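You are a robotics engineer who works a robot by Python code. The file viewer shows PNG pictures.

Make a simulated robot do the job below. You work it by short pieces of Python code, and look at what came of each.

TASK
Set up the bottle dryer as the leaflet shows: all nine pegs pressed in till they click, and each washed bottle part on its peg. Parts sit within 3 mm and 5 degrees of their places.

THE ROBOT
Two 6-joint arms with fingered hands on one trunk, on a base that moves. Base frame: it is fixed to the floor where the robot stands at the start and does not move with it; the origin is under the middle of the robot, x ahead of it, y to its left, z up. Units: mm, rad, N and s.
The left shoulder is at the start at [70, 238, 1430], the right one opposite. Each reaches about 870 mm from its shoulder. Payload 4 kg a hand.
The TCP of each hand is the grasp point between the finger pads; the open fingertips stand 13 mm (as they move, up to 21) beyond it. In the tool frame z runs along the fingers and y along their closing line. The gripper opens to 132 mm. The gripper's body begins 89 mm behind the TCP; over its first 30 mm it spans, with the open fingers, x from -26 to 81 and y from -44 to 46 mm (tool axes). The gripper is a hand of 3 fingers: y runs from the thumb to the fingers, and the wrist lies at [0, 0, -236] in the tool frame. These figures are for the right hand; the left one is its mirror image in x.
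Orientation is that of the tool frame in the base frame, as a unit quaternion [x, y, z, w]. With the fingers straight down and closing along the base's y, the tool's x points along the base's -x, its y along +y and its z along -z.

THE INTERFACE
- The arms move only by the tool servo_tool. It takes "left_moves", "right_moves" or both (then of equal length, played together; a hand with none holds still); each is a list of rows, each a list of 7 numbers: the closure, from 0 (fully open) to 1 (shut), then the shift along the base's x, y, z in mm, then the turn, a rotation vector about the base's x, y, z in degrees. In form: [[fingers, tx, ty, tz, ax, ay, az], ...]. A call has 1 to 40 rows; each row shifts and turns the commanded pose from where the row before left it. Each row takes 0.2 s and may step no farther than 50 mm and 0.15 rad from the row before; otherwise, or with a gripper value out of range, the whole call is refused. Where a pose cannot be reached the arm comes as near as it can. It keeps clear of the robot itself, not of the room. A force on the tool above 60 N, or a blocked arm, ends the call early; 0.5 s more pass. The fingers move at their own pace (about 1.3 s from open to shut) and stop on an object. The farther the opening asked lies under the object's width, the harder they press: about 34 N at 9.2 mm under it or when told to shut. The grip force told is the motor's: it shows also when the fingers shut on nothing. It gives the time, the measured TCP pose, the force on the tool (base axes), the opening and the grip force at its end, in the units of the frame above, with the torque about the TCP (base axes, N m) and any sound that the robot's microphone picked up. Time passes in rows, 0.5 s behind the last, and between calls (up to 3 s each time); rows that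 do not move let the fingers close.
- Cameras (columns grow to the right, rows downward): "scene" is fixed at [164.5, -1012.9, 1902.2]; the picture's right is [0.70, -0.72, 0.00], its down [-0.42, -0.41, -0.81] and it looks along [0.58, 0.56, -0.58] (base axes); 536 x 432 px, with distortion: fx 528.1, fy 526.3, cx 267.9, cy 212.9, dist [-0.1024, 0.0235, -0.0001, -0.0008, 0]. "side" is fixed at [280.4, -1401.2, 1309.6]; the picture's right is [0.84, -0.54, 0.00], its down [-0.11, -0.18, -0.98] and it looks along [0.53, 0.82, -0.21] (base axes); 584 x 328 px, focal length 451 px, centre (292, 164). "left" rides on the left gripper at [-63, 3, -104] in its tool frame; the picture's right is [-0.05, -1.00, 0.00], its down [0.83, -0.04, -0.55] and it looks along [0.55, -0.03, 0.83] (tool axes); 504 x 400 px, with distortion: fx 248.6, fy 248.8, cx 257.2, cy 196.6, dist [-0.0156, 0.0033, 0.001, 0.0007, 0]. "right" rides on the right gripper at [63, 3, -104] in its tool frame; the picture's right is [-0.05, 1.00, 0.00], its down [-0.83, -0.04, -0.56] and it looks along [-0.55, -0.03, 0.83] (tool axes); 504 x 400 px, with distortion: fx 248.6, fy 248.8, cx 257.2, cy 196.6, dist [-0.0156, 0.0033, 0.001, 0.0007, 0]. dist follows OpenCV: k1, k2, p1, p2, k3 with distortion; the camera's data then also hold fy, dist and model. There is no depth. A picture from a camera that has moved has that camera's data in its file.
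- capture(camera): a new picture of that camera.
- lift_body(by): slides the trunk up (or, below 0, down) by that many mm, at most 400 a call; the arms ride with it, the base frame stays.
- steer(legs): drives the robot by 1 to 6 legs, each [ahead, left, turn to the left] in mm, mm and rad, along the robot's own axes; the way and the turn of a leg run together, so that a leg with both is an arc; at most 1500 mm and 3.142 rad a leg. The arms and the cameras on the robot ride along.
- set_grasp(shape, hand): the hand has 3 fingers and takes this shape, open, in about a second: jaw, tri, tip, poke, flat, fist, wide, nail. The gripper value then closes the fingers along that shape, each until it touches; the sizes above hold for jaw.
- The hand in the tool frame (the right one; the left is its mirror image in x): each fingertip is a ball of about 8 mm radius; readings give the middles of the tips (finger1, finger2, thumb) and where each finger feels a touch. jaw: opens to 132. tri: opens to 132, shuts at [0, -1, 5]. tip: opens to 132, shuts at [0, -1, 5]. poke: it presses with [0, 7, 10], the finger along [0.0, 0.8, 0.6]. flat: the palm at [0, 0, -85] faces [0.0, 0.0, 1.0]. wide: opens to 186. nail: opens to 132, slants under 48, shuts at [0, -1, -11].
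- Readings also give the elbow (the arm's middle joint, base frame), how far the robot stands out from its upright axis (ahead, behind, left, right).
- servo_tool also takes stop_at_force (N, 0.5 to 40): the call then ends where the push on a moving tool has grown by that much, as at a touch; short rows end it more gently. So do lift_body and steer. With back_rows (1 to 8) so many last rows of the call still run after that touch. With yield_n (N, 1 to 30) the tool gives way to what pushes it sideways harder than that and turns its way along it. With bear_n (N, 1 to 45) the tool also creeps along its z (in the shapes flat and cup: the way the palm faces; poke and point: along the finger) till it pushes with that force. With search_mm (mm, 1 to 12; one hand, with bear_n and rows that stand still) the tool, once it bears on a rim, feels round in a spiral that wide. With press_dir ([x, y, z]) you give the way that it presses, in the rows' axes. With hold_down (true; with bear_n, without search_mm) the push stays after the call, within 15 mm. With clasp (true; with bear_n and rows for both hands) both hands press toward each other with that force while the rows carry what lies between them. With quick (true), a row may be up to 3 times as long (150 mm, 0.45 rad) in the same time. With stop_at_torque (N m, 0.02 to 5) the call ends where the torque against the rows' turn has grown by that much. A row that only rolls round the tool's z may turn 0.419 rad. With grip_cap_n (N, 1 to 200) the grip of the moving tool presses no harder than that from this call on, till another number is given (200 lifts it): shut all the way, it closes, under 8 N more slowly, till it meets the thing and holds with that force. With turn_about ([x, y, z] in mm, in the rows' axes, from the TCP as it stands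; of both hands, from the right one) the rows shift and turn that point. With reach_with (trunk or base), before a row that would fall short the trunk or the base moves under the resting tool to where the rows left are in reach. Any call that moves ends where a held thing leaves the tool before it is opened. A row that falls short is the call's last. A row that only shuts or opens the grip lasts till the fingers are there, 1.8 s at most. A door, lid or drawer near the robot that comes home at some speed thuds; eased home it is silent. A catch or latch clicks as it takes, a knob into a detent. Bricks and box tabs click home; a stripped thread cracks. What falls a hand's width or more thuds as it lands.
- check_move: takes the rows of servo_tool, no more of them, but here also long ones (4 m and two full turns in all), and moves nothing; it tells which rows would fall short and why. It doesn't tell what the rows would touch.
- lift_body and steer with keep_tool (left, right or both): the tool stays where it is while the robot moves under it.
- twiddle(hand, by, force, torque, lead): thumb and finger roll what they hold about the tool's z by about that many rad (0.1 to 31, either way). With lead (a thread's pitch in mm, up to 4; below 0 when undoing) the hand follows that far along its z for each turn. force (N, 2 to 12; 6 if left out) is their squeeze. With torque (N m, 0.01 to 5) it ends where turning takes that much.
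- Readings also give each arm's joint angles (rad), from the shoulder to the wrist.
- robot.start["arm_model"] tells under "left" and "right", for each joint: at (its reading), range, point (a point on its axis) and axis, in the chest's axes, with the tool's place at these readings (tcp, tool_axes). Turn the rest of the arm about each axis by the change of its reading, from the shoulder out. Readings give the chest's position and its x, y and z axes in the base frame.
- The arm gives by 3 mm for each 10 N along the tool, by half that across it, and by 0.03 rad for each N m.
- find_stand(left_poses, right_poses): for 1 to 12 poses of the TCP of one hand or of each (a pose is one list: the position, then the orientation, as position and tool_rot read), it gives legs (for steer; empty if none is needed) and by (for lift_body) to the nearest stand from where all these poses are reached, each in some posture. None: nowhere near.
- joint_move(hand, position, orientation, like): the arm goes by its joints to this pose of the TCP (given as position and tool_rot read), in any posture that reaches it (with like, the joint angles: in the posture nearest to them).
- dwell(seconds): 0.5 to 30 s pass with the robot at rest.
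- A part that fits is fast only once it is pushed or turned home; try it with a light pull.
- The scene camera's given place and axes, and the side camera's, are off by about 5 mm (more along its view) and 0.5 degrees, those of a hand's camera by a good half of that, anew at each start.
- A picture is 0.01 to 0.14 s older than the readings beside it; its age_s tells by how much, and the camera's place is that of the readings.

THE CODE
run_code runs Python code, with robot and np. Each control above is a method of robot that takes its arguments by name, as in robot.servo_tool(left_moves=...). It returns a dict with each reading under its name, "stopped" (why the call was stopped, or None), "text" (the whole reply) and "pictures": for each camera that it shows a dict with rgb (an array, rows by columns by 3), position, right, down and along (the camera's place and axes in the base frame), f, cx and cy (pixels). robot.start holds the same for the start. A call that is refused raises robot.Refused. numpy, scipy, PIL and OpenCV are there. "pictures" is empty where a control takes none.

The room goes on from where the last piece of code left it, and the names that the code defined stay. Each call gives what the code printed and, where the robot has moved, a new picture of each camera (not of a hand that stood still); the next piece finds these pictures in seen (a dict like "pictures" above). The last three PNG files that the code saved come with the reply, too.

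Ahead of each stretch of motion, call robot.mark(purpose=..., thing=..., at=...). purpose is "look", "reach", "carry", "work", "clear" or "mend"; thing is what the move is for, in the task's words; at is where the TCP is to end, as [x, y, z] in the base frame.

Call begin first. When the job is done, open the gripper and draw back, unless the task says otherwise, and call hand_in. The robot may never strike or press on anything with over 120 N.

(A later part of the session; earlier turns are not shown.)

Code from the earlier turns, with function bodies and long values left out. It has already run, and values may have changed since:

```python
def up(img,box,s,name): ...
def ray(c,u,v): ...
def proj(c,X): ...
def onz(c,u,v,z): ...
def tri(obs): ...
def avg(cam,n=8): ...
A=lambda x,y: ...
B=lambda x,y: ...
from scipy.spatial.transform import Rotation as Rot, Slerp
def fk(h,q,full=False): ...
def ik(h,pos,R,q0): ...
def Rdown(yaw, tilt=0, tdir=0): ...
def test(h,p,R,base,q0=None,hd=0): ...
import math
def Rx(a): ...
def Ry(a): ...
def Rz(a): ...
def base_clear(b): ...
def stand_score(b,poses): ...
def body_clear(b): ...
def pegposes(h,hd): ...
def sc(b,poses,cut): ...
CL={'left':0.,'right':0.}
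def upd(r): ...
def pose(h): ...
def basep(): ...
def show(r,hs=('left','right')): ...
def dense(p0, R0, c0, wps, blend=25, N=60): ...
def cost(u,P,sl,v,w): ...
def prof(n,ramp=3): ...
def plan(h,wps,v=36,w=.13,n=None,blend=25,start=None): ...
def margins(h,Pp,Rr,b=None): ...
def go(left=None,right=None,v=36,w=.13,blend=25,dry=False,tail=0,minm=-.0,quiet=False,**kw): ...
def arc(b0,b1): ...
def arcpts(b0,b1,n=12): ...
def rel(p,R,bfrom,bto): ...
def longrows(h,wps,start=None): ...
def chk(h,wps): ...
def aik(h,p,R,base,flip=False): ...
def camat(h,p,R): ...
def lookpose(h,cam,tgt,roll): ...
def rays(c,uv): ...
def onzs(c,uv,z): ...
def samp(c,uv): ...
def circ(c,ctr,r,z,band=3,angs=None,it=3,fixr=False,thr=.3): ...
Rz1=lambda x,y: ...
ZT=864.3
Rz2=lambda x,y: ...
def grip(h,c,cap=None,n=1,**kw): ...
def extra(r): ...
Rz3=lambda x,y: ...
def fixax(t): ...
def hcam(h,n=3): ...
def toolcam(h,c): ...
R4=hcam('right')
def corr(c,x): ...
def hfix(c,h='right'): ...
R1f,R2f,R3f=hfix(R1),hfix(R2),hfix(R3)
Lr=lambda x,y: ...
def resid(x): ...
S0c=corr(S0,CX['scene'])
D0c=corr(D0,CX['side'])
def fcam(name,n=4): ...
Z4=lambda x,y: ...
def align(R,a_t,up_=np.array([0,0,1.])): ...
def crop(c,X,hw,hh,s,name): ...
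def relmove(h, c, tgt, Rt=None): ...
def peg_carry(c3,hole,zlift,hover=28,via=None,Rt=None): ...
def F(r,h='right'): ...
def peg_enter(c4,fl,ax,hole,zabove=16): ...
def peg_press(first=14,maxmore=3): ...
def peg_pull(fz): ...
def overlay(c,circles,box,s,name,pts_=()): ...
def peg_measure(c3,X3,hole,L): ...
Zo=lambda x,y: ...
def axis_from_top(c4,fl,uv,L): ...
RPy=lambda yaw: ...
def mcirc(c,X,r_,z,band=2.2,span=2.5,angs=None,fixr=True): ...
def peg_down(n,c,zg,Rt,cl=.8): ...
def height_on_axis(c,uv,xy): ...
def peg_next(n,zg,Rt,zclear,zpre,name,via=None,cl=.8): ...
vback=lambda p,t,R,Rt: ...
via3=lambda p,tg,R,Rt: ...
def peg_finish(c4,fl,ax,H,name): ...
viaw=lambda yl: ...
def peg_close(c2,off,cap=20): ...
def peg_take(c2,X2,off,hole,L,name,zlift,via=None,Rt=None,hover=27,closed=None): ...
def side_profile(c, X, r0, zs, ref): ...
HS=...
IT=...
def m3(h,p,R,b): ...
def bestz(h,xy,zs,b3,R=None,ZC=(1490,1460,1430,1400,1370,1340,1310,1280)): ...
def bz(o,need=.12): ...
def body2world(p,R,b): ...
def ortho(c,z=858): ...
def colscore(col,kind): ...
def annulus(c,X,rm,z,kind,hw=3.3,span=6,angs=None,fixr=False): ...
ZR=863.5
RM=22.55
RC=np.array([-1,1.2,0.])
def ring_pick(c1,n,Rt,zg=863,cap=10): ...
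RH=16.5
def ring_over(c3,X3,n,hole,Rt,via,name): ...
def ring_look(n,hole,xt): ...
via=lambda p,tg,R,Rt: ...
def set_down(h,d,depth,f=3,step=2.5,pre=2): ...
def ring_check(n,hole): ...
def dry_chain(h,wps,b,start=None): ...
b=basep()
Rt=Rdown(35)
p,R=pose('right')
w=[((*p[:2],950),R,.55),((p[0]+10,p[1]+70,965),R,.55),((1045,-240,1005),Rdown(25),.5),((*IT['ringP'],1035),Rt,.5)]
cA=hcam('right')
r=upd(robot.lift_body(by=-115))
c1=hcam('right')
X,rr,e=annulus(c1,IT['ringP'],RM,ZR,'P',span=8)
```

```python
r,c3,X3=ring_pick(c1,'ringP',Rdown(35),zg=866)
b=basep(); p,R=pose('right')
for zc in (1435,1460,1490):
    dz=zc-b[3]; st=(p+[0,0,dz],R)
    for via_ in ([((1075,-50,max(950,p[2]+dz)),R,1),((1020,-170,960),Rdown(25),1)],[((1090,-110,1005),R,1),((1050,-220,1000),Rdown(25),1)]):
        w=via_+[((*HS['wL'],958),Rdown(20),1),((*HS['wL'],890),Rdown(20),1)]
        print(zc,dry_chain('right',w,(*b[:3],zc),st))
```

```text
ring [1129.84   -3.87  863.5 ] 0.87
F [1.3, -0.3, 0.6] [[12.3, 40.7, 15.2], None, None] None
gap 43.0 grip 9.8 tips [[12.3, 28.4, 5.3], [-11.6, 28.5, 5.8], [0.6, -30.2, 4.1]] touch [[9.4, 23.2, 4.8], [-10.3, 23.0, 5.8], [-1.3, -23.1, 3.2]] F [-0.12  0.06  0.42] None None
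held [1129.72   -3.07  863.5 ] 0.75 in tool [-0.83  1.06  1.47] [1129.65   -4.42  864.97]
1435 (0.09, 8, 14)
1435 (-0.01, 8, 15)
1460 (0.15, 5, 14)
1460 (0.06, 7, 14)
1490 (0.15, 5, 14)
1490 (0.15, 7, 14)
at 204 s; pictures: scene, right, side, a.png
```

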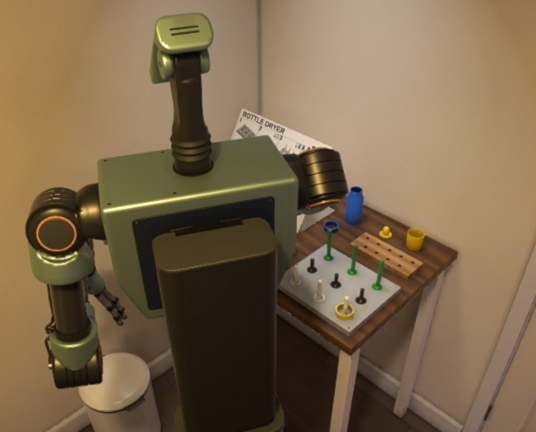

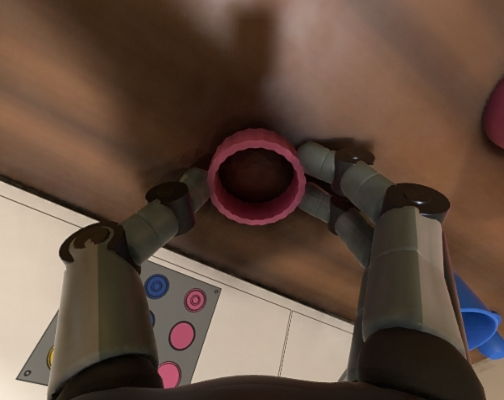

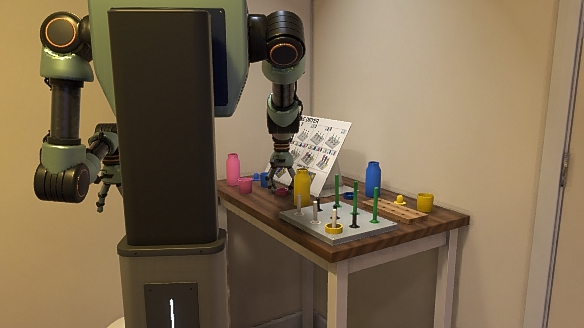

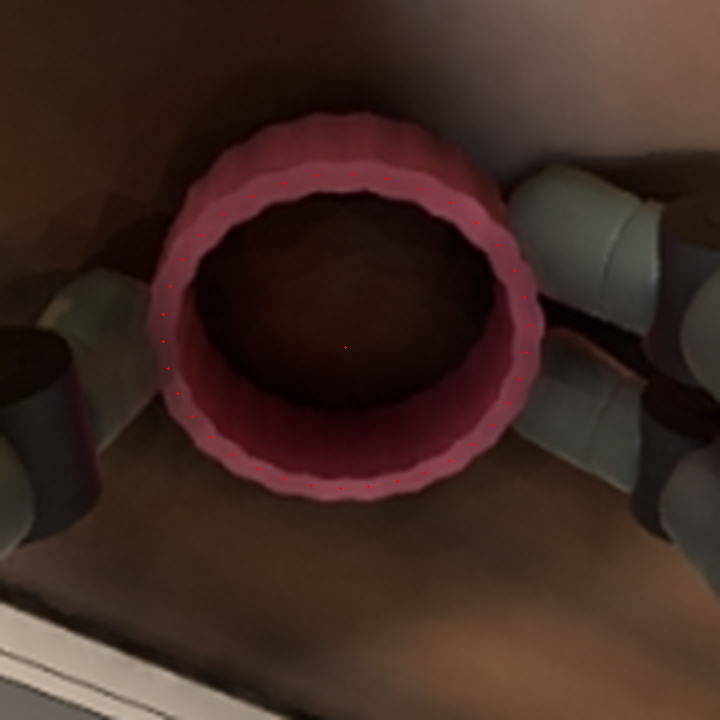

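```python
robot.mark(purpose="carry",thing="pink ring",at=[1019,-290,883])
r=upd(robot.lift_body(by=85))
via=lambda p,tg,R,Rt:[((1060,-60,957),R,1),((1010,-170,960),Rdown(25),1)]
p,R=pose('right'); print(dry_chain('right',via(p,None,R,None)+[((*HS['wL'],958),Rdown(20),1),((*HS['wL'],890),Rdown(20),1)],basep()))
c4,X4,Hc=ring_over(c3,X3,'ringP','wL',Rdown(20),via,'pink ring')
```

```text
(0.13, 5, 14)
right rows 15 min margin 0.127 at 6 q end [-0.29  0.24  0.    1.88  0.23 -1.58 -0.78] elbow [ 880. -573. 1154.]
t 208.9 stopped: None base [ 601.8 -430.8   61.1 1460.2]
  right [1018.3 -290.   890. ] z [-0.0, 0.002, -1.0] x [-0.941, -0.339, -0.0] F [-0.3, -0.3, 0.2] M [-0.01, 0.0, -0.01] gap 43.1 grip 9.8
     q [-0.291, 0.239, 0.0, 1.881, 0.229, -1.58, -0.778] tips [[12.3, 28.4, 5.3], [-11.6, 28.5, 5.8], [0.6, -30.2, 4.1]]
  + right_touch [[9.8, 22.5, 5.1], [-10.3, 24.2, 5.1], [-1.7, -23.4, 3.9]]
  + right joints allow a turn about the tool's z of [3.665, -2.094]
ring [1018.38 -289.    888.78] 22.48 0.57 slip [-0.02 -0.07  0.  ] flange [1018.67 -287.5   865.3 ] 0.19 others [('kM', [0.8, 1.4], 0.05), ('kL', [0.4, 1.8], 0.21), ('gM', [-3.4, 1.7], 0.74), ('gL', [0.2, 1.1], 0.23)]
at 209 s; pictures: scene, right, left, side, a.png
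```

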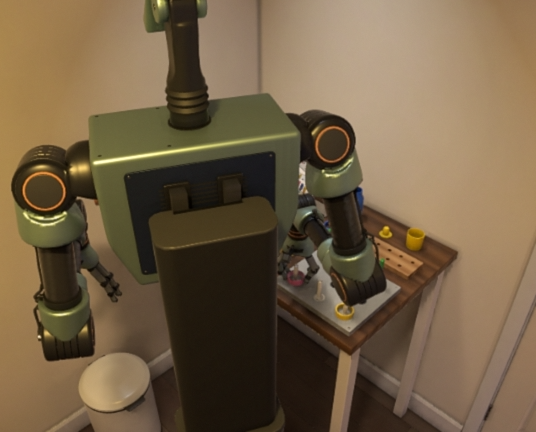

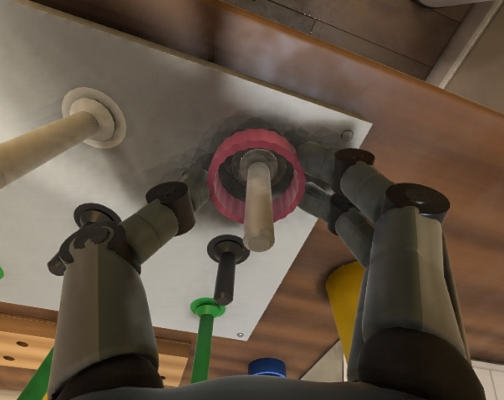

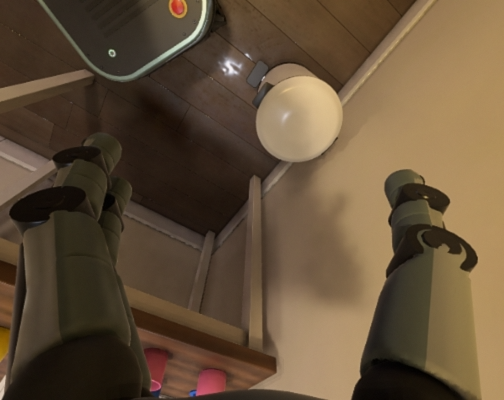

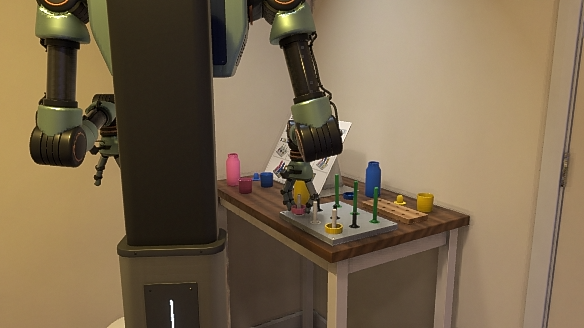

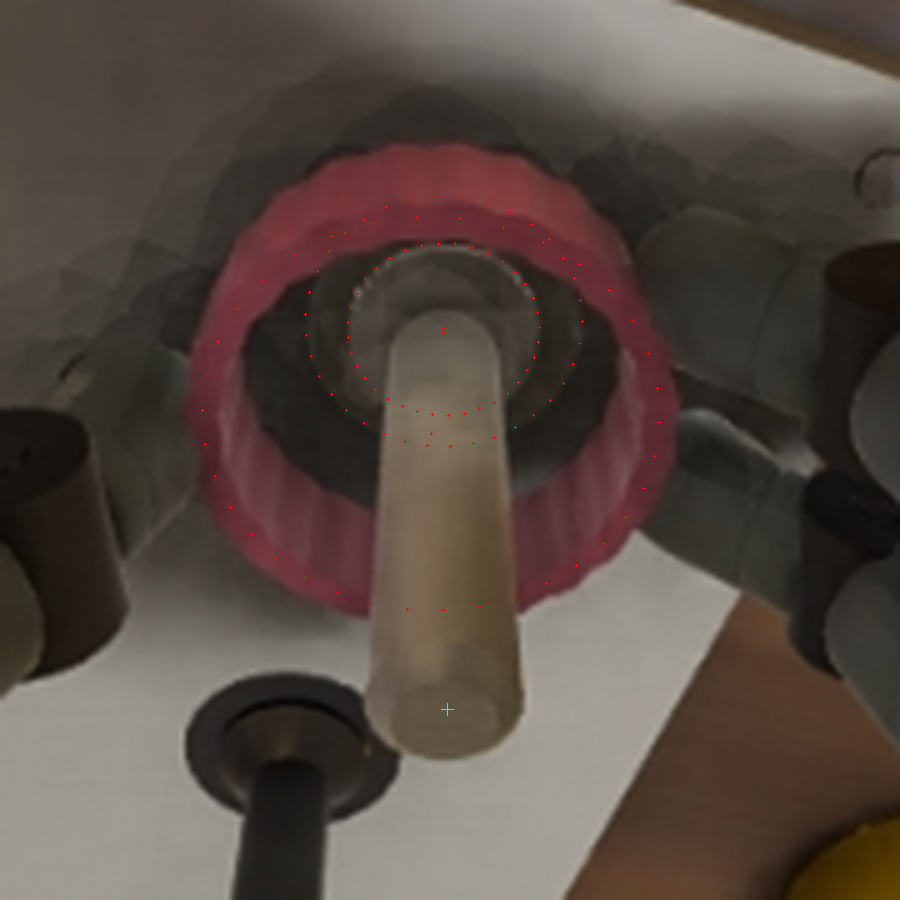

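```python
r=set_down('right',[.5,1.3],14)
robot.mark(purpose="clear",thing="pink ring",at=[1019,-289,955])
r=grip('right',.55); c5,Xf,Hc=ring_check('ringP','wL')
tc=toolcam('right',c5)
def onx(u,v,x):
    o,d=ray(tc,u,v); return o+d*(x-o[0])/d[0]
for gap,P in {132:[(98,195),(78,245),(424,160),(452,205)],65:[(145,190),(66,243),(378,155),(441,200)],43:[(163,190),(80,240),(353,155),(417,196)],27:[(183,188),(100,237),(338,153),(408,195)]}.items():
    print(gap,[onx(*p_,x).round(0).tolist() for p_,x in zip(P,(10,11,21.5,22.5))])
print('stand corner',onz(R4,432,163.5,851),onz(R2f,421,164,851))
for c,uv in ((R4,(427,243)),):
    X,rr,e=annulus(c,onz(c,*uv,971),17,971,'B',hw=2.3,angs=np.r_[-60:200:5]); print('bottle mouth',X,rr,e)
X,rr,e=annulus(R3f,onz(R3f,478,323,971),17,971,'B',hw=2.3); print(X,rr,e)
```

```text
down 8.2 [1020.4 -287.9  881.8] F [-0.5, -0.2, 0.6] [[9.5, 23.0, 5.1], [-10.2, 23.2, 5.8], [-0.8, -23.7, 4.3]] stopped in row 6 (right hand): None
ring [1020.99 -287.15  880.8 ] 22.68 0.71 flange [1019.92 -286.84  865.3 ] 0.13 off [ 1.07 -0.31]
132 [[10.0, -64.0, -18.0], [11.0, -54.0, -48.0], [22.0, 63.0, -22.0], [22.0, 55.0, -51.0]]
65 [[10.0, -45.0, -15.0], [11.0, -58.0, -47.0], [22.0, 49.0, -16.0], [22.0, 53.0, -48.0]]
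43 [[10.0, -37.0, -16.0], [11.0, -54.0, -46.0], [22.0, 40.0, -15.0], [22.0, 48.0, -46.0]]
27 [[10.0, -29.0, -15.0], [11.0, -48.0, -45.0], [22.0, 35.0, -13.0], [22.0, 46.0, -45.0]]
stand corner [1396.78 -137.09  851.  ] [1395.4  -138.26  851.  ]
bottle mouth [1396.48 -212.26  971.  ] 18.782942766038655 0.5402402945454319
[1394.63 -212.62  971.  ] 16.75887334262164 0.19501138848056945
at 212 s; pictures: scene, right, side, a.png
```

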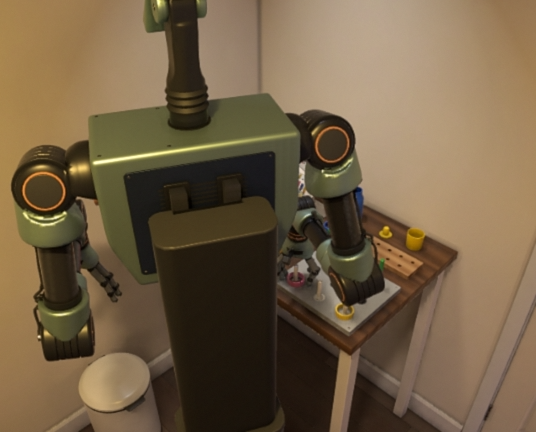

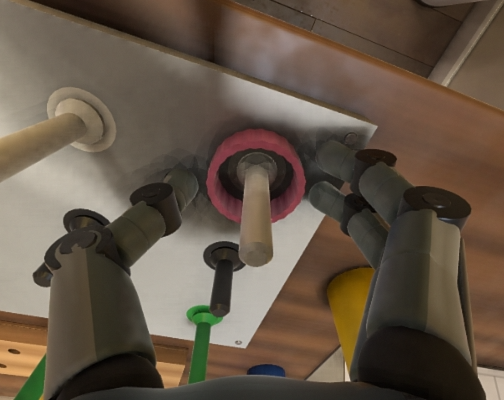

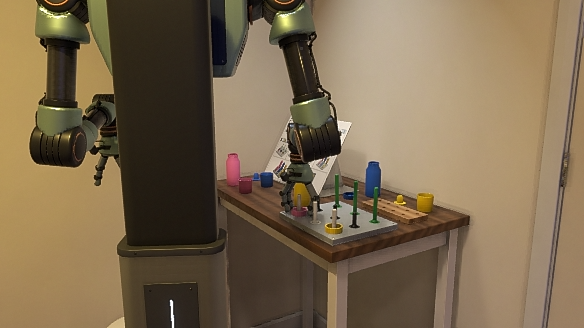

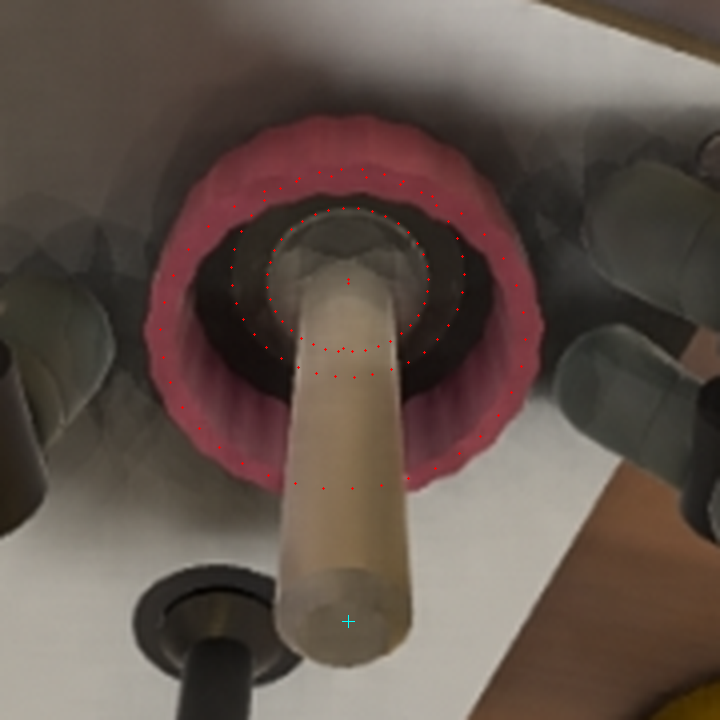

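```python
def hand_spheres(h,gap):
    s=1 if h=='right' else -1; S=[]
    yk=np.interp(gap,[0,27,43,65,132],[22,32,38.5,47,64]); ym=np.interp(gap,[0,27,43,65,132],[41,47,51,55.5,56])
    for x,sg in ((12,1),(-12,1),(0,-1)):
        ch=[np.array([x,sg*(gap/2+8),5.]),np.array([x,sg*yk,-15.]),np.array([x,sg*ym,-46.]),np.array([x,sg*30,-85.])]; rr=[8.5,10.5,12,12]
        for i in range(3):
            for t in (0,.33,.66): S.append([*(ch[i]*(1-t)+ch[i+1]*t),rr[i] if t==0 else min(rr[i],rr[i+1])])
    for y in (-22,0,22):
        for z in (-108,-125): S.append([0,y,z,27])
    S+=[[66*s,3,-108,18],[45*s,0,-120,12],[-36*s,0,-130,16],[0,0,-160,38],[0,0,-190,42],[0,0,-236,58]]
    return np.array(S)
OBS={}
def set_obs():
    OBS.clear()
    for n,r_,top in (('botY',26,973),('botB',26,973),('botP',26,973),('capY',26,903),('capB',26,903),('capP',26,903),('teatY',20,880),('teatB',20,880)): OBS[n]=(*IT[n],r_,top)
    for n in HS: OBS[n]=(*HS[n],6,{'g':972,'k':908,'w':930}[n[0]])
IT['botB']=(1395,-212); set_obs()
LF0=np.array([1207.3,-135.5,851.4]); LFU=np.array([146.2,-2.8,259.4]); LFV=np.array([9.6,420,0]); 
def sdist(P,skip=()):
    d={}
    for n,(x,y,r_,top) in OBS.items():
        if n in skip: continue
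        dr=np.hypot(P[:,0]-x,P[:,1]-y)-r_; dz=P[:,2]-top
        d[n]=np.hypot(np.maximum(dr,0),np.maximum(dz,0))+np.minimum(np.maximum(dr,dz),0)
    Q=P-LF0; a=np.clip(Q@LFU/(LFU@LFU),0,1); b_=np.clip(Q@LFV/(LFV@LFV),0,1)
    d['leaf']=np.linalg.norm(Q-a[:,None]*LFU-b_[:,None]*LFV,axis=1)-2
    d['wallB']=1500-P[:,0]; d['wallL']=362-P[:,1]
    if 'table' not in skip:
        v=np.stack([950-P[:,0],-548-P[:,1],P[:,2]-850],1); d['table']=np.linalg.norm(np.maximum(v,0),axis=1)+np.minimum(v.max(1),0)
    return d
def clear_(h,p,R,gap,b=None,skip=('table',),held=None):
    S=hand_spheres(h,gap)
    if held is not None: S=np.vstack([S,held])
    P=S[:,:3]@R.T+p; rad=S[:,3]
    if b is not None:
        q,m,el,d=aik(h,p,R,b)
        if el is not None:
            wr=p-236*R[:,2]; t=np.linspace(0,1,7)[1:,None]; P=np.vstack([P,wr+(el-wr)*t]); rad=np.r_[rad,[45,42,42,50,55,66]]
    d=sdist(P,skip); return min((float((v-rad).min()),n) for n,v in d.items())
b=basep(); res=[]
for yaw in range(-20,131,10):
    for tilt in (0,6,12):
        for side in (0,4,-4):
            R=Rdown(yaw,tilt,yaw); R=Rot.from_rotvec(R[:,0]*math.radians(side)).as_matrix()@R
            p=np.array([*IT['ringB'],868]); best=None
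            for ap in ((0,0,1),(0,-.3,1),(-.2,-.3,1),(0,-.6,1)):
                c=min(clear_('right',p+np.array(ap)*t,R,56) for t in (0,10,20,40,60,80,110,140) if t>=0)
                if best is None or c>best[0]: best=(c,ap)
            res.append((round(best[0][0],1),best[0][1],best[1],yaw,tilt,side,[round(m3('right',p,R,(*b[:3],zc)),2) for zc in (1460,1420,1380)]))
res.sort(reverse=True)
for r_ in res[:22]: print(r_)
```

```text
(20.8, 'botB', (-0.2, -0.3, 1), 130, 6, 4, [-0.06, -0.08, -0.12])
(20.2, 'botB', (0, 0, 1), 120, 6, 4, [-0.02, -0.0, 0.07])
(17.4, 'leaf', (0, -0.3, 1), -20, 0, -4, [-0.05, 0.31, 0.52])
(16.9, 'leaf', (0, -0.3, 1), 130, 0, 4, [-0.02, -0.13, -0.07])
(16.4, 'leaf', (0, -0.6, 1), 40, 6, -4, [0.03, 0.4, 0.59])
(16.0, 'leaf', (0, -0.6, 1), -10, 0, -4, [-0.06, 0.29, 0.51])
(15.9, 'leaf', (0, -0.6, 1), 40, 12, -4, [0.34, 0.58, 0.7])
(15.5, 'leaf', (0, -0.6, 1), 50, 12, -4, [0.29, 0.54, 0.69])
(15.1, 'leaf', (0, -0.6, 1), 0, 0, -4, [-0.08, 0.26, 0.49])
(15.0, 'leaf', (0, -0.6, 1), 40, 6, 0, [0.1, 0.42, 0.6])
(14.9, 'botB', (0, 0, 1), 120, 6, 0, [-0.16, -0.08, 0.02])
(14.8, 'leaf', (0, -0.6, 1), 10, 6, -4, [0.17, 0.46, 0.61])
(14.6, 'leaf', (0, -0.6, 1), 20, 0, -4, [-0.13, 0.18, 0.44])
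(14.6, 'leaf', (0, -0.6, 1), 10, 0, -4, [-0.1, 0.22, 0.46])
(14.4, 'botB', (0, -0.3, 1), 60, 12, 4, [0.39, 0.61, 0.68])
(14.3, 'leaf', (0, -0.6, 1), 30, 0, -4, [-0.15, 0.13, 0.41])
(14.3, 'leaf', (0, -0.6, 1), 20, 6, -4, [0.15, 0.45, 0.62])
(14.3, 'leaf', (0, -0.6, 1), 10, 12, -4, [0.4, 0.62, 0.66])
(14.1, 'leaf', (0, -0.6, 1), 40, 12, 0, [0.38, 0.6, 0.67])
(14.1, 'leaf', (0, -0.6, 1), 30, 12, -4, [0.38, 0.6, 0.69])
(14.1, 'botB', (0, 0, 1), 130, 6, 0, [-0.19, -0.0, -0.11])
(14.1, 'botB', (0, -0.6, 1), 50, 6, -4, [-0.01, 0.36, 0.56])
at 212 s; pictures: none, as the robot has not moved
```

```python
def path_clear(h,wps,b=None,start=None,held=None,skip=('table',),blend=25,gap0=None):
    b=b or basep(); rows,Pp,Rr=plan(h,wps,v=8,w=.05,blend=blend,start=start); out=[]
    for i in range(len(Pp)):
        gap=gap0 if gap0 is not None else 132*(1-rows[max(i-1,0)][0])
        out.append((*clear_(h,Pp[i],Rr[i],gap,b,skip,held),i))
    c=min(out); m=min(k[1] for k in margins(h,Pp,Rr,b)); return 'clear %.1f (%s at %s), margin %.2f'%(c[0],c[1],Pp[c[2]].round(),m)
Rt=Rdown(40,6,40); p,R=pose('right')
w=[((*p[:2],950),R,.55),((1095,-300,1005),R,.55),((1240,-275,1003),Rt,.56),((1300,-222,925),Rt,.56)]
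w2=[((*IT['ringB'],888),Rt,.56),((*IT['ringB'],867),Rt,.56)]
print(path_clear('right',w,skip=('table','wL'))); print(path_clear('right',w2,start=(np.array(w[-1][0],float),Rt),blend=5))
print(chk('right',[(x[0],x[1]) for x in w+w2]))
robot.mark(purpose="reach",thing="blue ring",at=[1306,-192,867])
r=go(right=w,v=38)
c1=hcam('right'); X,rr,e=annulus(c1,IT['ringB'],RM,ZR,'B',span=8); print(X,rr,e)
up(c1['rgb'],(150,100,504,400),3,'a.png')
```

```text
clear 25.4 (leaf at [1300. -222.  925.]), margin 0.25
clear 7.0 (leaf at [1305. -198.  896.]), margin 0.08
every row is in reach
right fingertips at the last pose, as 
right rows 13 min margin 0.253 at 4 q end [ 0.39  0.54  0.    1.01  0.49 -1.37 -1.48] elbow [1052. -448. 1217.]
t 215.2 stopped: None base [ 601.8 -430.8   61.1 1460.2]
  right [1299.8 -223.1  925.7] z [0.077, 0.068, -0.995] x [-0.763, -0.638, -0.103] F [0.5, -0.3, 1.1] M [-0.01, -0.01, -0.01] gap 59.0 grip 0.1
     q [0.379, 0.548, 0.0, 1.03, 0.499, -1.375, -1.473] tips [[12.0, 37.1, 4.3], [-11.5, 37.3, 5.0], [0.2, -39.5, 4.1]]
  + right joints allow a turn about the tool's z of [4.363, -1.396]
[1306.97 -189.41  863.5 ] 22.32611611394421 0.8447814615920013
at 215 s; pictures: scene, right, side, a.png
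```

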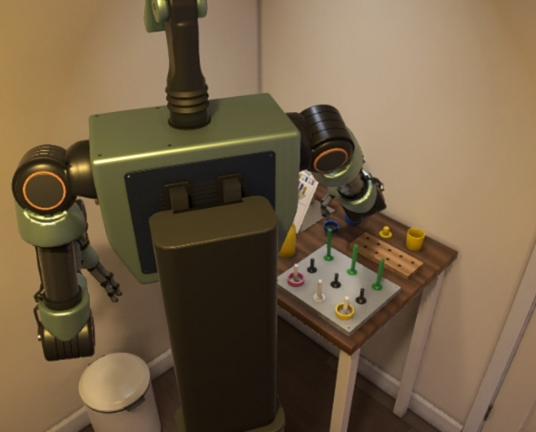

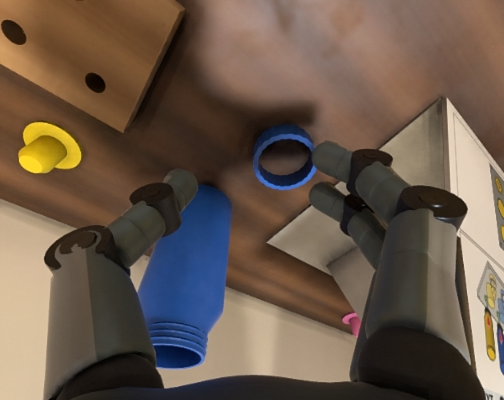

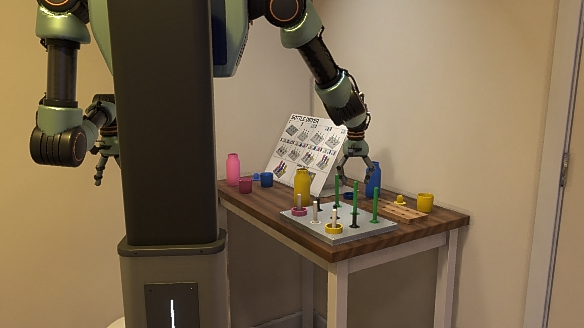

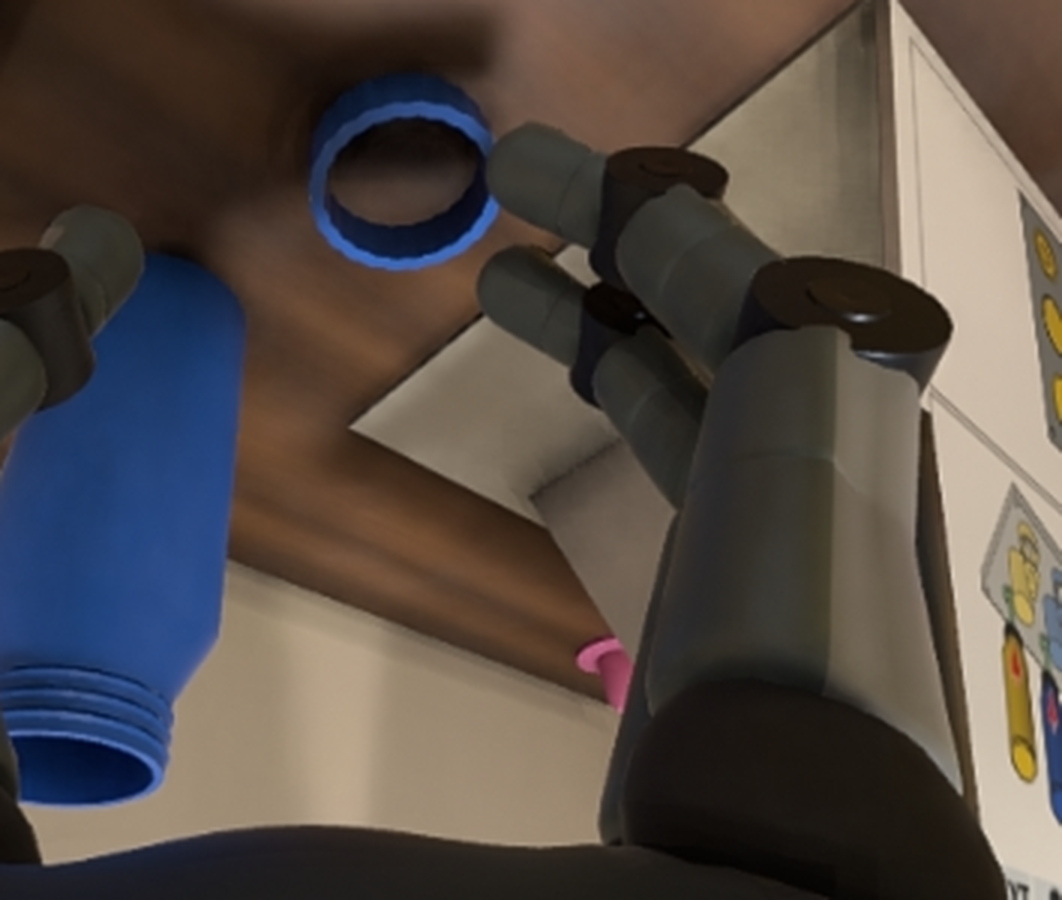

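```python
cTP=c1
print('teat P',onz(c1,150+607/3-.5,100+656/3-.5,852),onz(c1,150+578/3-.5,100+662/3-.5,852))
print('brace foot',onz(c1,150+530/3-.5,100+497/3-.5,851),'stand corner',onz(c1,150+350/3-.5,100+428/3-.5,851),'leaf BR',onz(c1,150+888/3-.5,100+0/3-.5,851))
print('table back edge',onz(c1,150+232/3,100+560/3,847),onz(c1,150+600/3,100+702/3,847))
X=annulus(c1,IT['ringB'],RM,ZR,'B',span=8,fixr=True)[0]
Rt=Rdown(40,6,40); t=np.array([*X[:2],867])-Rt@RC; t,Rr=relmove('right',c1,t,Rt); print(t)
for d1,d2 in [((-8,-12,24),(-3,-5,9)),((-14,-18,28),(-6,-7,10)),((-5,-12,26),(-1,-4,12))]:
    print(d1,d2,path_clear('right',[(t+d1,Rr,.56),(t+d2,Rr,.57),(t,Rr,.57)],blend=5))
print(clear_('right',t,Rr,56))
```

```text
teat P [1456.81   76.62  852.  ] [1469.86   69.86  852.  ]
brace foot [1387.54  -53.8   851.  ] stand corner [1396.95 -135.31  851.  ] leaf BR [1207.09 -128.96  851.  ]
table back edge [1500.58 -117.93  847.  ] [1503.68  131.51  847.  ]
[1306.89 -190.84  867.12]
(-8, -12, 24) (-3, -5, 9) clear 9.9 (leaf at [1300. -201.  886.]), margin 0.06
(-14, -18, 28) (-6, -7, 10) clear 10.4 (leaf at [1297. -203.  885.]), margin 0.06
(-5, -12, 26) (-1, -4, 12) clear 10.6 (leaf at [1302. -203.  894.]), margin 0.06
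(15.053195578291707, 'leaf')
at 215 s; pictures: none, as the robot has not moved
```

```python
IT['teatP']=(1455,75)
r=go(right=[(t+(-9,-14,27),Rr,.56),(t+(-3,-5,11),Rr,.57),(t,Rr,.57)],v=16,blend=5,quiet=True); print(pose('right')[0],r['right_ft_force'],r.get('right_touch'),r['stopped'])
def ring_grip(n,X,cap=10):
    r=upd(robot.servo_tool(right_moves=[[1,0,0,0,0,0,0]]*3,grip_cap_n=cap)); CL['right']=1
    print('gap',r['right_finger_gap'],'grip',r['right_finger_force'],'tips',r['right_fingertips'],'touch',r.get('right_touch'),'F',F(r),r.get('heard'),r['stopped'])
    c3=hcam('right'); X3,rr,e=annulus(c3,X,RM,ZR,n[-1],fixr=True); pb,Rb=c3['tool']
    print('held',X3,round(e,2),'in tool',Rb.T@(X3-pb),pb)
    overlay(c3,[(X3,RM)],(170,100,350,280),4,'a.png')
    return r,c3,X3
r,c3,X3=ring_grip('ringB',X)
up(c3['rgb'],(250,230,450,400),5,'b.png')
```

```text
[1306.7 -190.9  867.1] [0.2, 0.5, 0.7] None None
gap 42.4 grip 10.0 tips [[12.5, 30.5, 5.5], [-12.2, 29.3, 4.7], [0.1, -30.7, 3.8]] touch [[11.4, 24.3, 5.0], [-9.1, 23.0, 5.5], [0.8, -23.5, 3.8]] F [-0.01 -0.06 -0.03] None None
held [1307.58 -189.7   863.5 ] 0.63 in tool [-0.94  0.82  3.86] [1307.08 -191.19  867.24]
at 219 s; pictures: scene, right, side, a.png, b.png
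```

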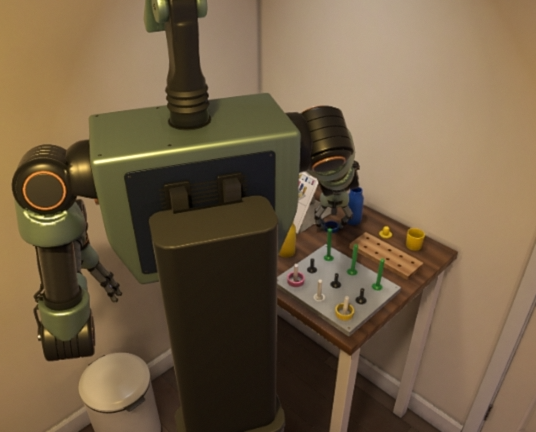

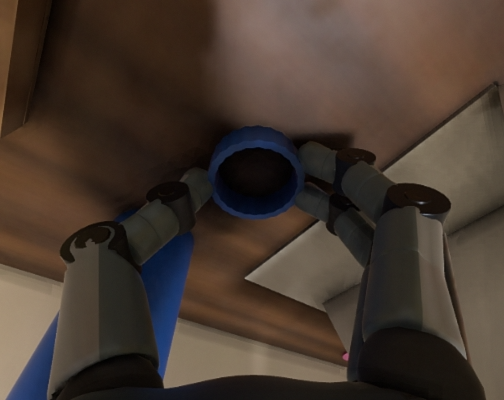

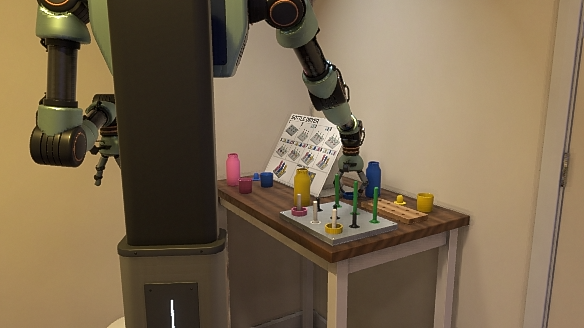

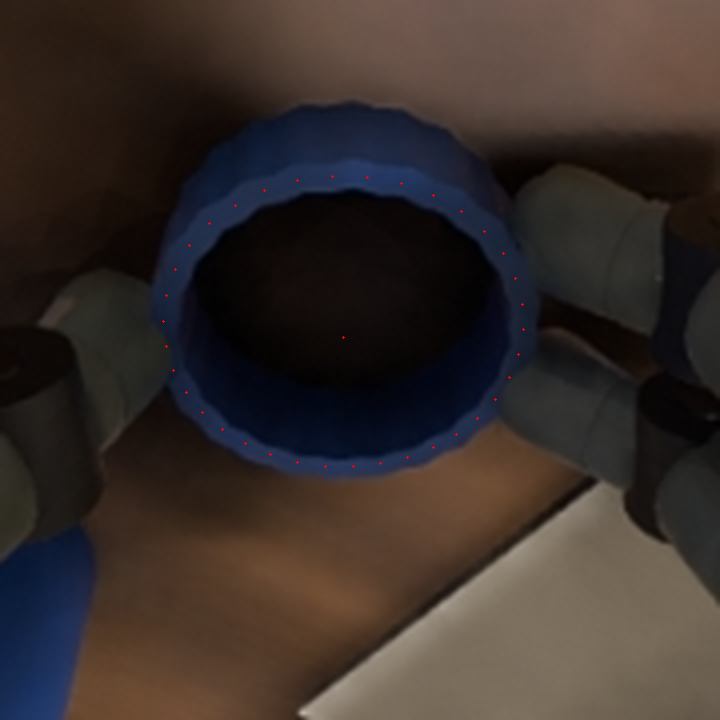

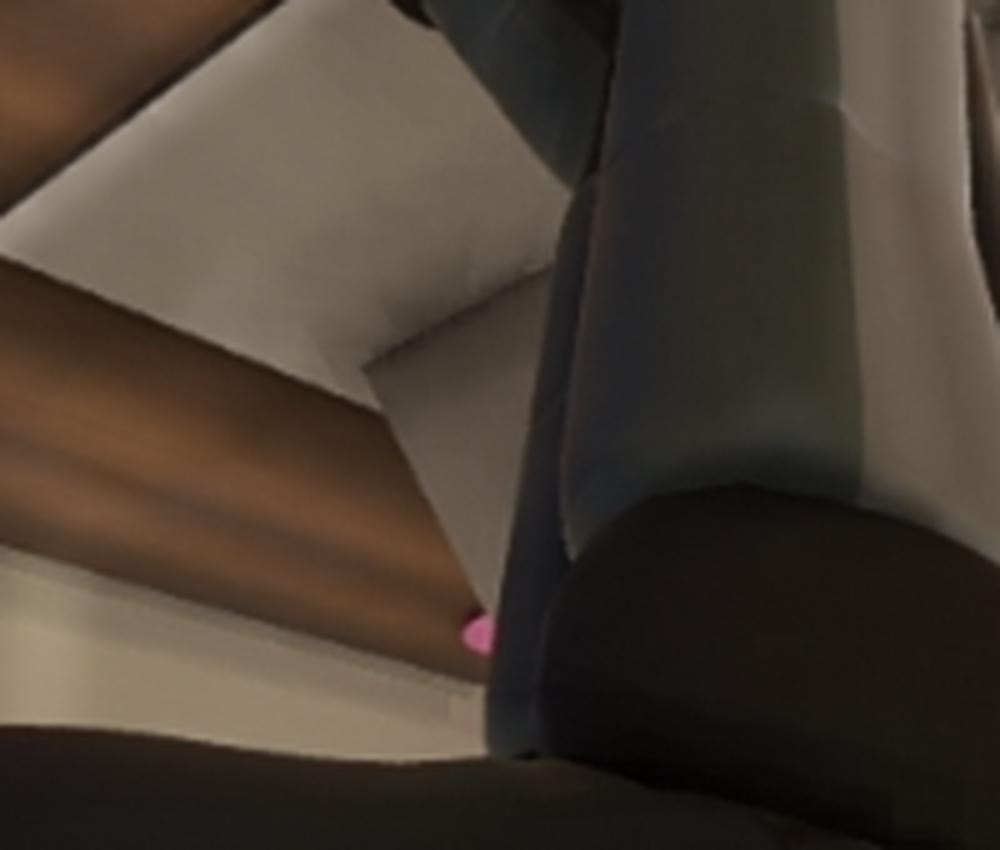

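```python
p,R=pose('right'); held=np.array([[0,0,10,25]])
def viaB(p,tg,R,Rt): return [(p+(-3,-6,14),R,1),(p+(-10,-35,65),R,1),((1255,-290,1008),R,1),((1120,-338,1005),Rt,1),((1060,-365,975),Rt,1)]
for dy in (-20,-40,-60):
    Rt=Rz(math.radians(dy))@R; tg=np.array([*HS['wM'],892])
    print(dy,path_clear('right',viaB(p,tg,R,Rt)+[((*tg[:2],958),Rt,1),((*tg[:2],925),Rt,1),(tg,Rt,1)],skip=('table','wM'),held=held,gap0=43,blend=16))
Rt=Rz(math.radians(-30))@R
c4,X4,Hc=ring_over(c3,X3,'ringB','wM',Rt,viaB,'blue ring')
```

```text
-20 clear 8.3 (gL at [1172. -320. 1006.]), margin 0.05
-40 clear 8.4 (gL at [1179. -317. 1006.]), margin 0.05
-60 clear 8.4 (gL at [1177. -318. 1006.]), margin 0.05
right rows 18 min margin 0.049 at 0 q end [-0.62  0.43  0.    2.06  0.26 -1.36 -0.46] elbow [ 891. -674. 1205.]
t 223.1 stopped: None base [ 601.8 -430.8   61.1 1460.8]
  right [1015.1 -379.6  893.4] z [0.101, 0.015, -0.995] x [-0.979, -0.175, -0.102] F [0.1, -0.1, -0.4] M [0.01, -0.03, -0.02] gap 41.7 grip 9.6
     q [-0.609, 0.424, 0.0, 2.065, 0.257, -1.377, -0.464] tips [[12.3, 29.0, 5.6], [-12.2, 27.4, 5.3], [-0.2, -28.9, 3.1]]
  + right_touch [[11.4, 24.4, 5.0], [-8.9, 23.2, 4.4], [1.9, -22.9, 4.3]]
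  + right joints allow a turn about the tool's z of [3.316, -2.443]
ring [1016.47 -378.8   889.8 ] 22.35 0.62 slip [ 0.06 -0.17  0.  ] flange [1018.79 -377.28  865.3 ] 0.18 others [('kR', [1.7, 0.6], 0.75), ('kM', [1.7, 1.9], 0.16), ('kL', [1.0, 2.4], 0.18), ('gR', [2.9, 0.2], 0.49), ('gM', [2.1, 1.4], 0.19), ('gL', [1.1, 1.6], 0.2)]
at 223 s; pictures: scene, right, side, a.png
```

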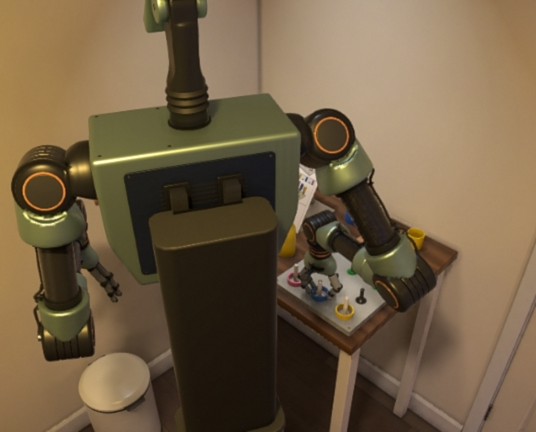

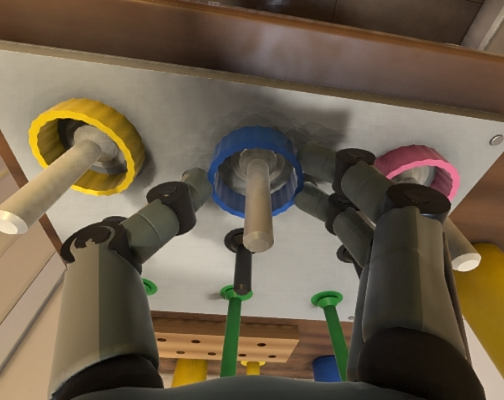

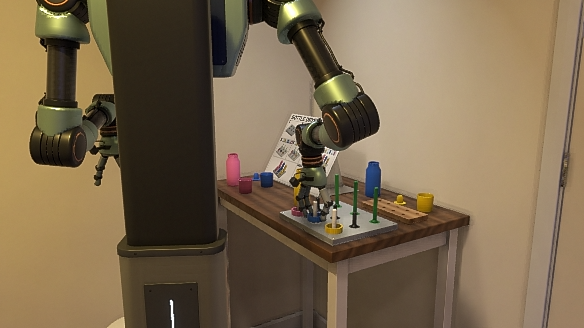

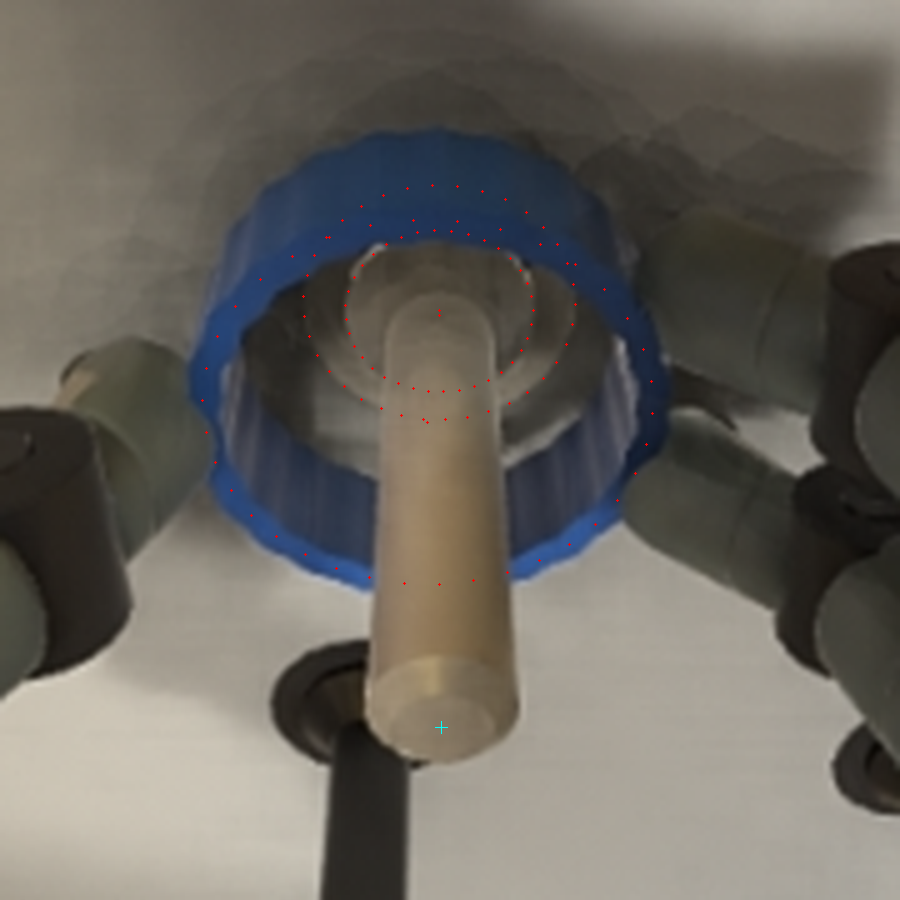

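```python
r=set_down('right',[2.0,1.4],15)
robot.mark(purpose="clear",thing="blue ring",at=[1017,-378,955])
r=grip('right',.56); c5,Xf,Hc=ring_check('ringB','wM')
for n,hole in (('ringY','wR'),):
    X=annulus(c5,HS[hole],RM,ZT+RH,n[-1],span=4,fixr=True); print(n,X, mcirc(c5,(*HS[hole],ZT),11,ZT+1,band=1.6,span=2))
up(cTP['rgb'],(10,112,100,182),10,'b.png')
for z in (848,851,854): print(z,mcirc(cTP,(*IT['teatY'],z),20,z,band=2.5,span=4,fixr=False),mcirc(R2f,(*IT['teatY'],z),20,z,band=2.5,span=4,fixr=False))
```

```text
down 8.2 [1016.8 -378.7  885.2] F [0.2, -0.1, 0.4] [[10.7, 24.2, 5.4], [-8.5, 22.6, 4.9], [1.1, -23.0, 4.2]] stopped in row 6 (right hand): None
ring [1019.02 -377.04  880.8 ] 22.59 0.69 flange [1017.97 -376.86  865.3 ] 0.09 off [ 1.05 -0.18]
ringY (array([1016.94, -465.46,  880.8 ]), 22.55, np.float64(0.8977725764654971)) (array([1018.26, -468.87,  865.3 ]), 11, 0.25725307005691267)
848 (array([1409.85, -337.97,  848.  ]), np.float64(20.36887914309225), 0.0883728133868047) (array([1406.78, -339.63,  848.  ]), np.float64(20.26874197469031), 0.15742532799272624)
851 (array([1406.93, -336.73,  851.  ]), np.float64(20.03830044370747), 0.08635648688656161) (array([1405.17, -339.43,  851.  ]), np.float64(19.929636868162202), 0.17127644593021252)
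854 (array([1404.04, -335.52,  854.  ]), np.float64(19.668364711928024), 0.0938739457299107) (array([1403.53, -339.14,  854.  ]), np.float64(19.75274643219752), 0.14890477568875227)
at 226 s; pictures: scene, right, side, a.png, b.png
```

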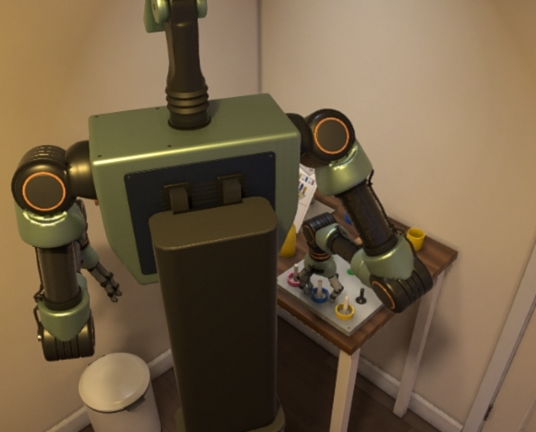

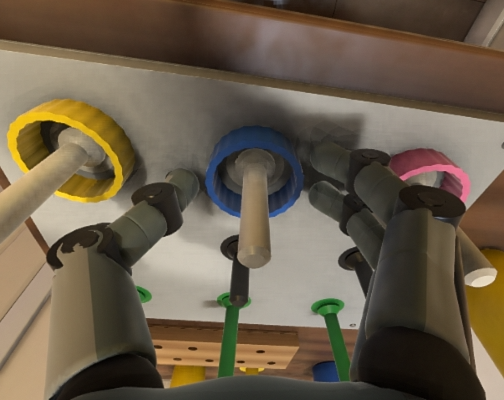

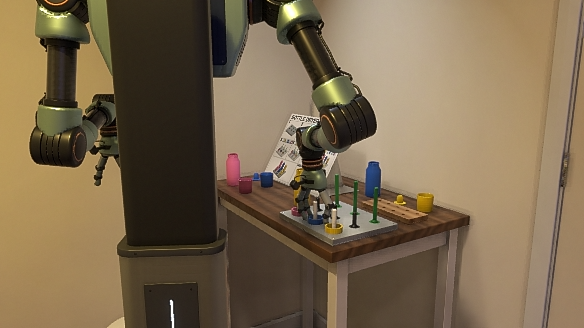

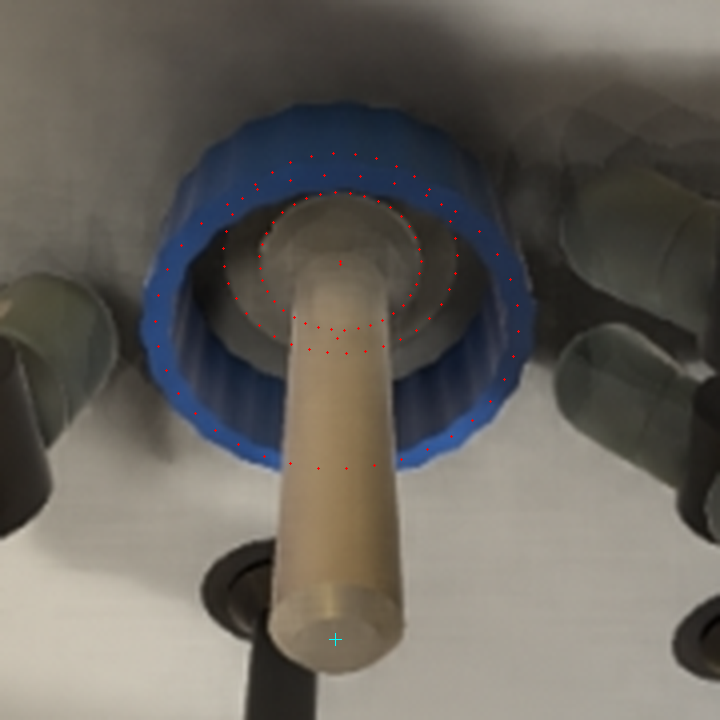

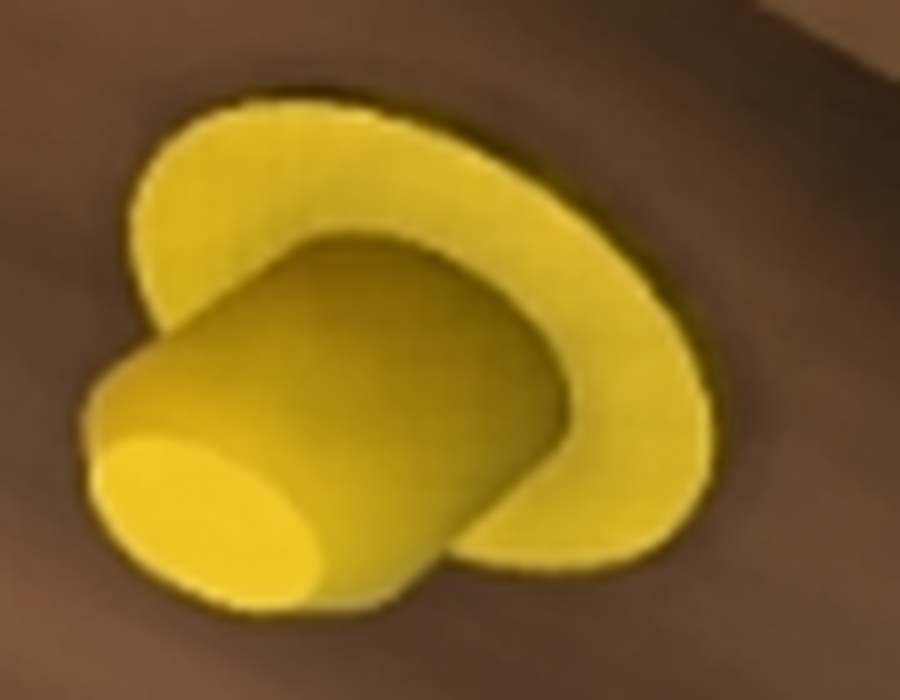

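```python
IT['teatY']=(1406,-338); set_obs()
b=basep(); Rt=Rdown(70); p,R=pose('right')
print([(zc,round(m3('right',(*IT['teatY'],871),Rt,(*b[:3],zc)),2)) for zc in (1350,1335,1320,1305,1290)])
w=[((*p[:2],950),R,.56),((1090,-372,1005),R,.6),((1230,-355,1040),Rdown(40),.68),((*IT['teatY'],1060),Rt,.68)]
print(path_clear('right',w,skip=('table','wM'))); print(chk('right',[(x[0],x[1]) for x in w]))
# room corner from the two fixed cameras
for v in (30,70):
    o1,d1=ray(S0c,*( (261.5,v) )); o2,d2=ray(D0c,312.3,v)
    t=np.linalg.solve(np.array([d1[:2],-d2[:2]]).T,(o2-o1)[:2]); print('corner',(o1+d1*t[0])[:2])
up(S0c['rgb'],(245,0,285,120),6,'a.png'); up(D0c['rgb'],(292,0,332,120),6,'b.png'); up(S0c['rgb'],(350,330,500,432),6,'c.png')
```

```text
[(1350, 0.17), (1335, 0.27), (1320, 0.34), (1305, 0.4), (1290, 0.43)]
clear 15.2 (wL at [1018. -377.  884.]), margin -1.03
row 3, 4 (row 3: the arm can't take that pose from this posture; short by 126.0 mm and 0.454 rad; another posture of the arm reaches the last pose; with reach_with the robot looks for a place from which the rows are in reach)
corner [1500.98  314.96]
corner [1504.92  320.8 ]
at 226 s; pictures: scene, side, a.png, b.png, c.png
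```

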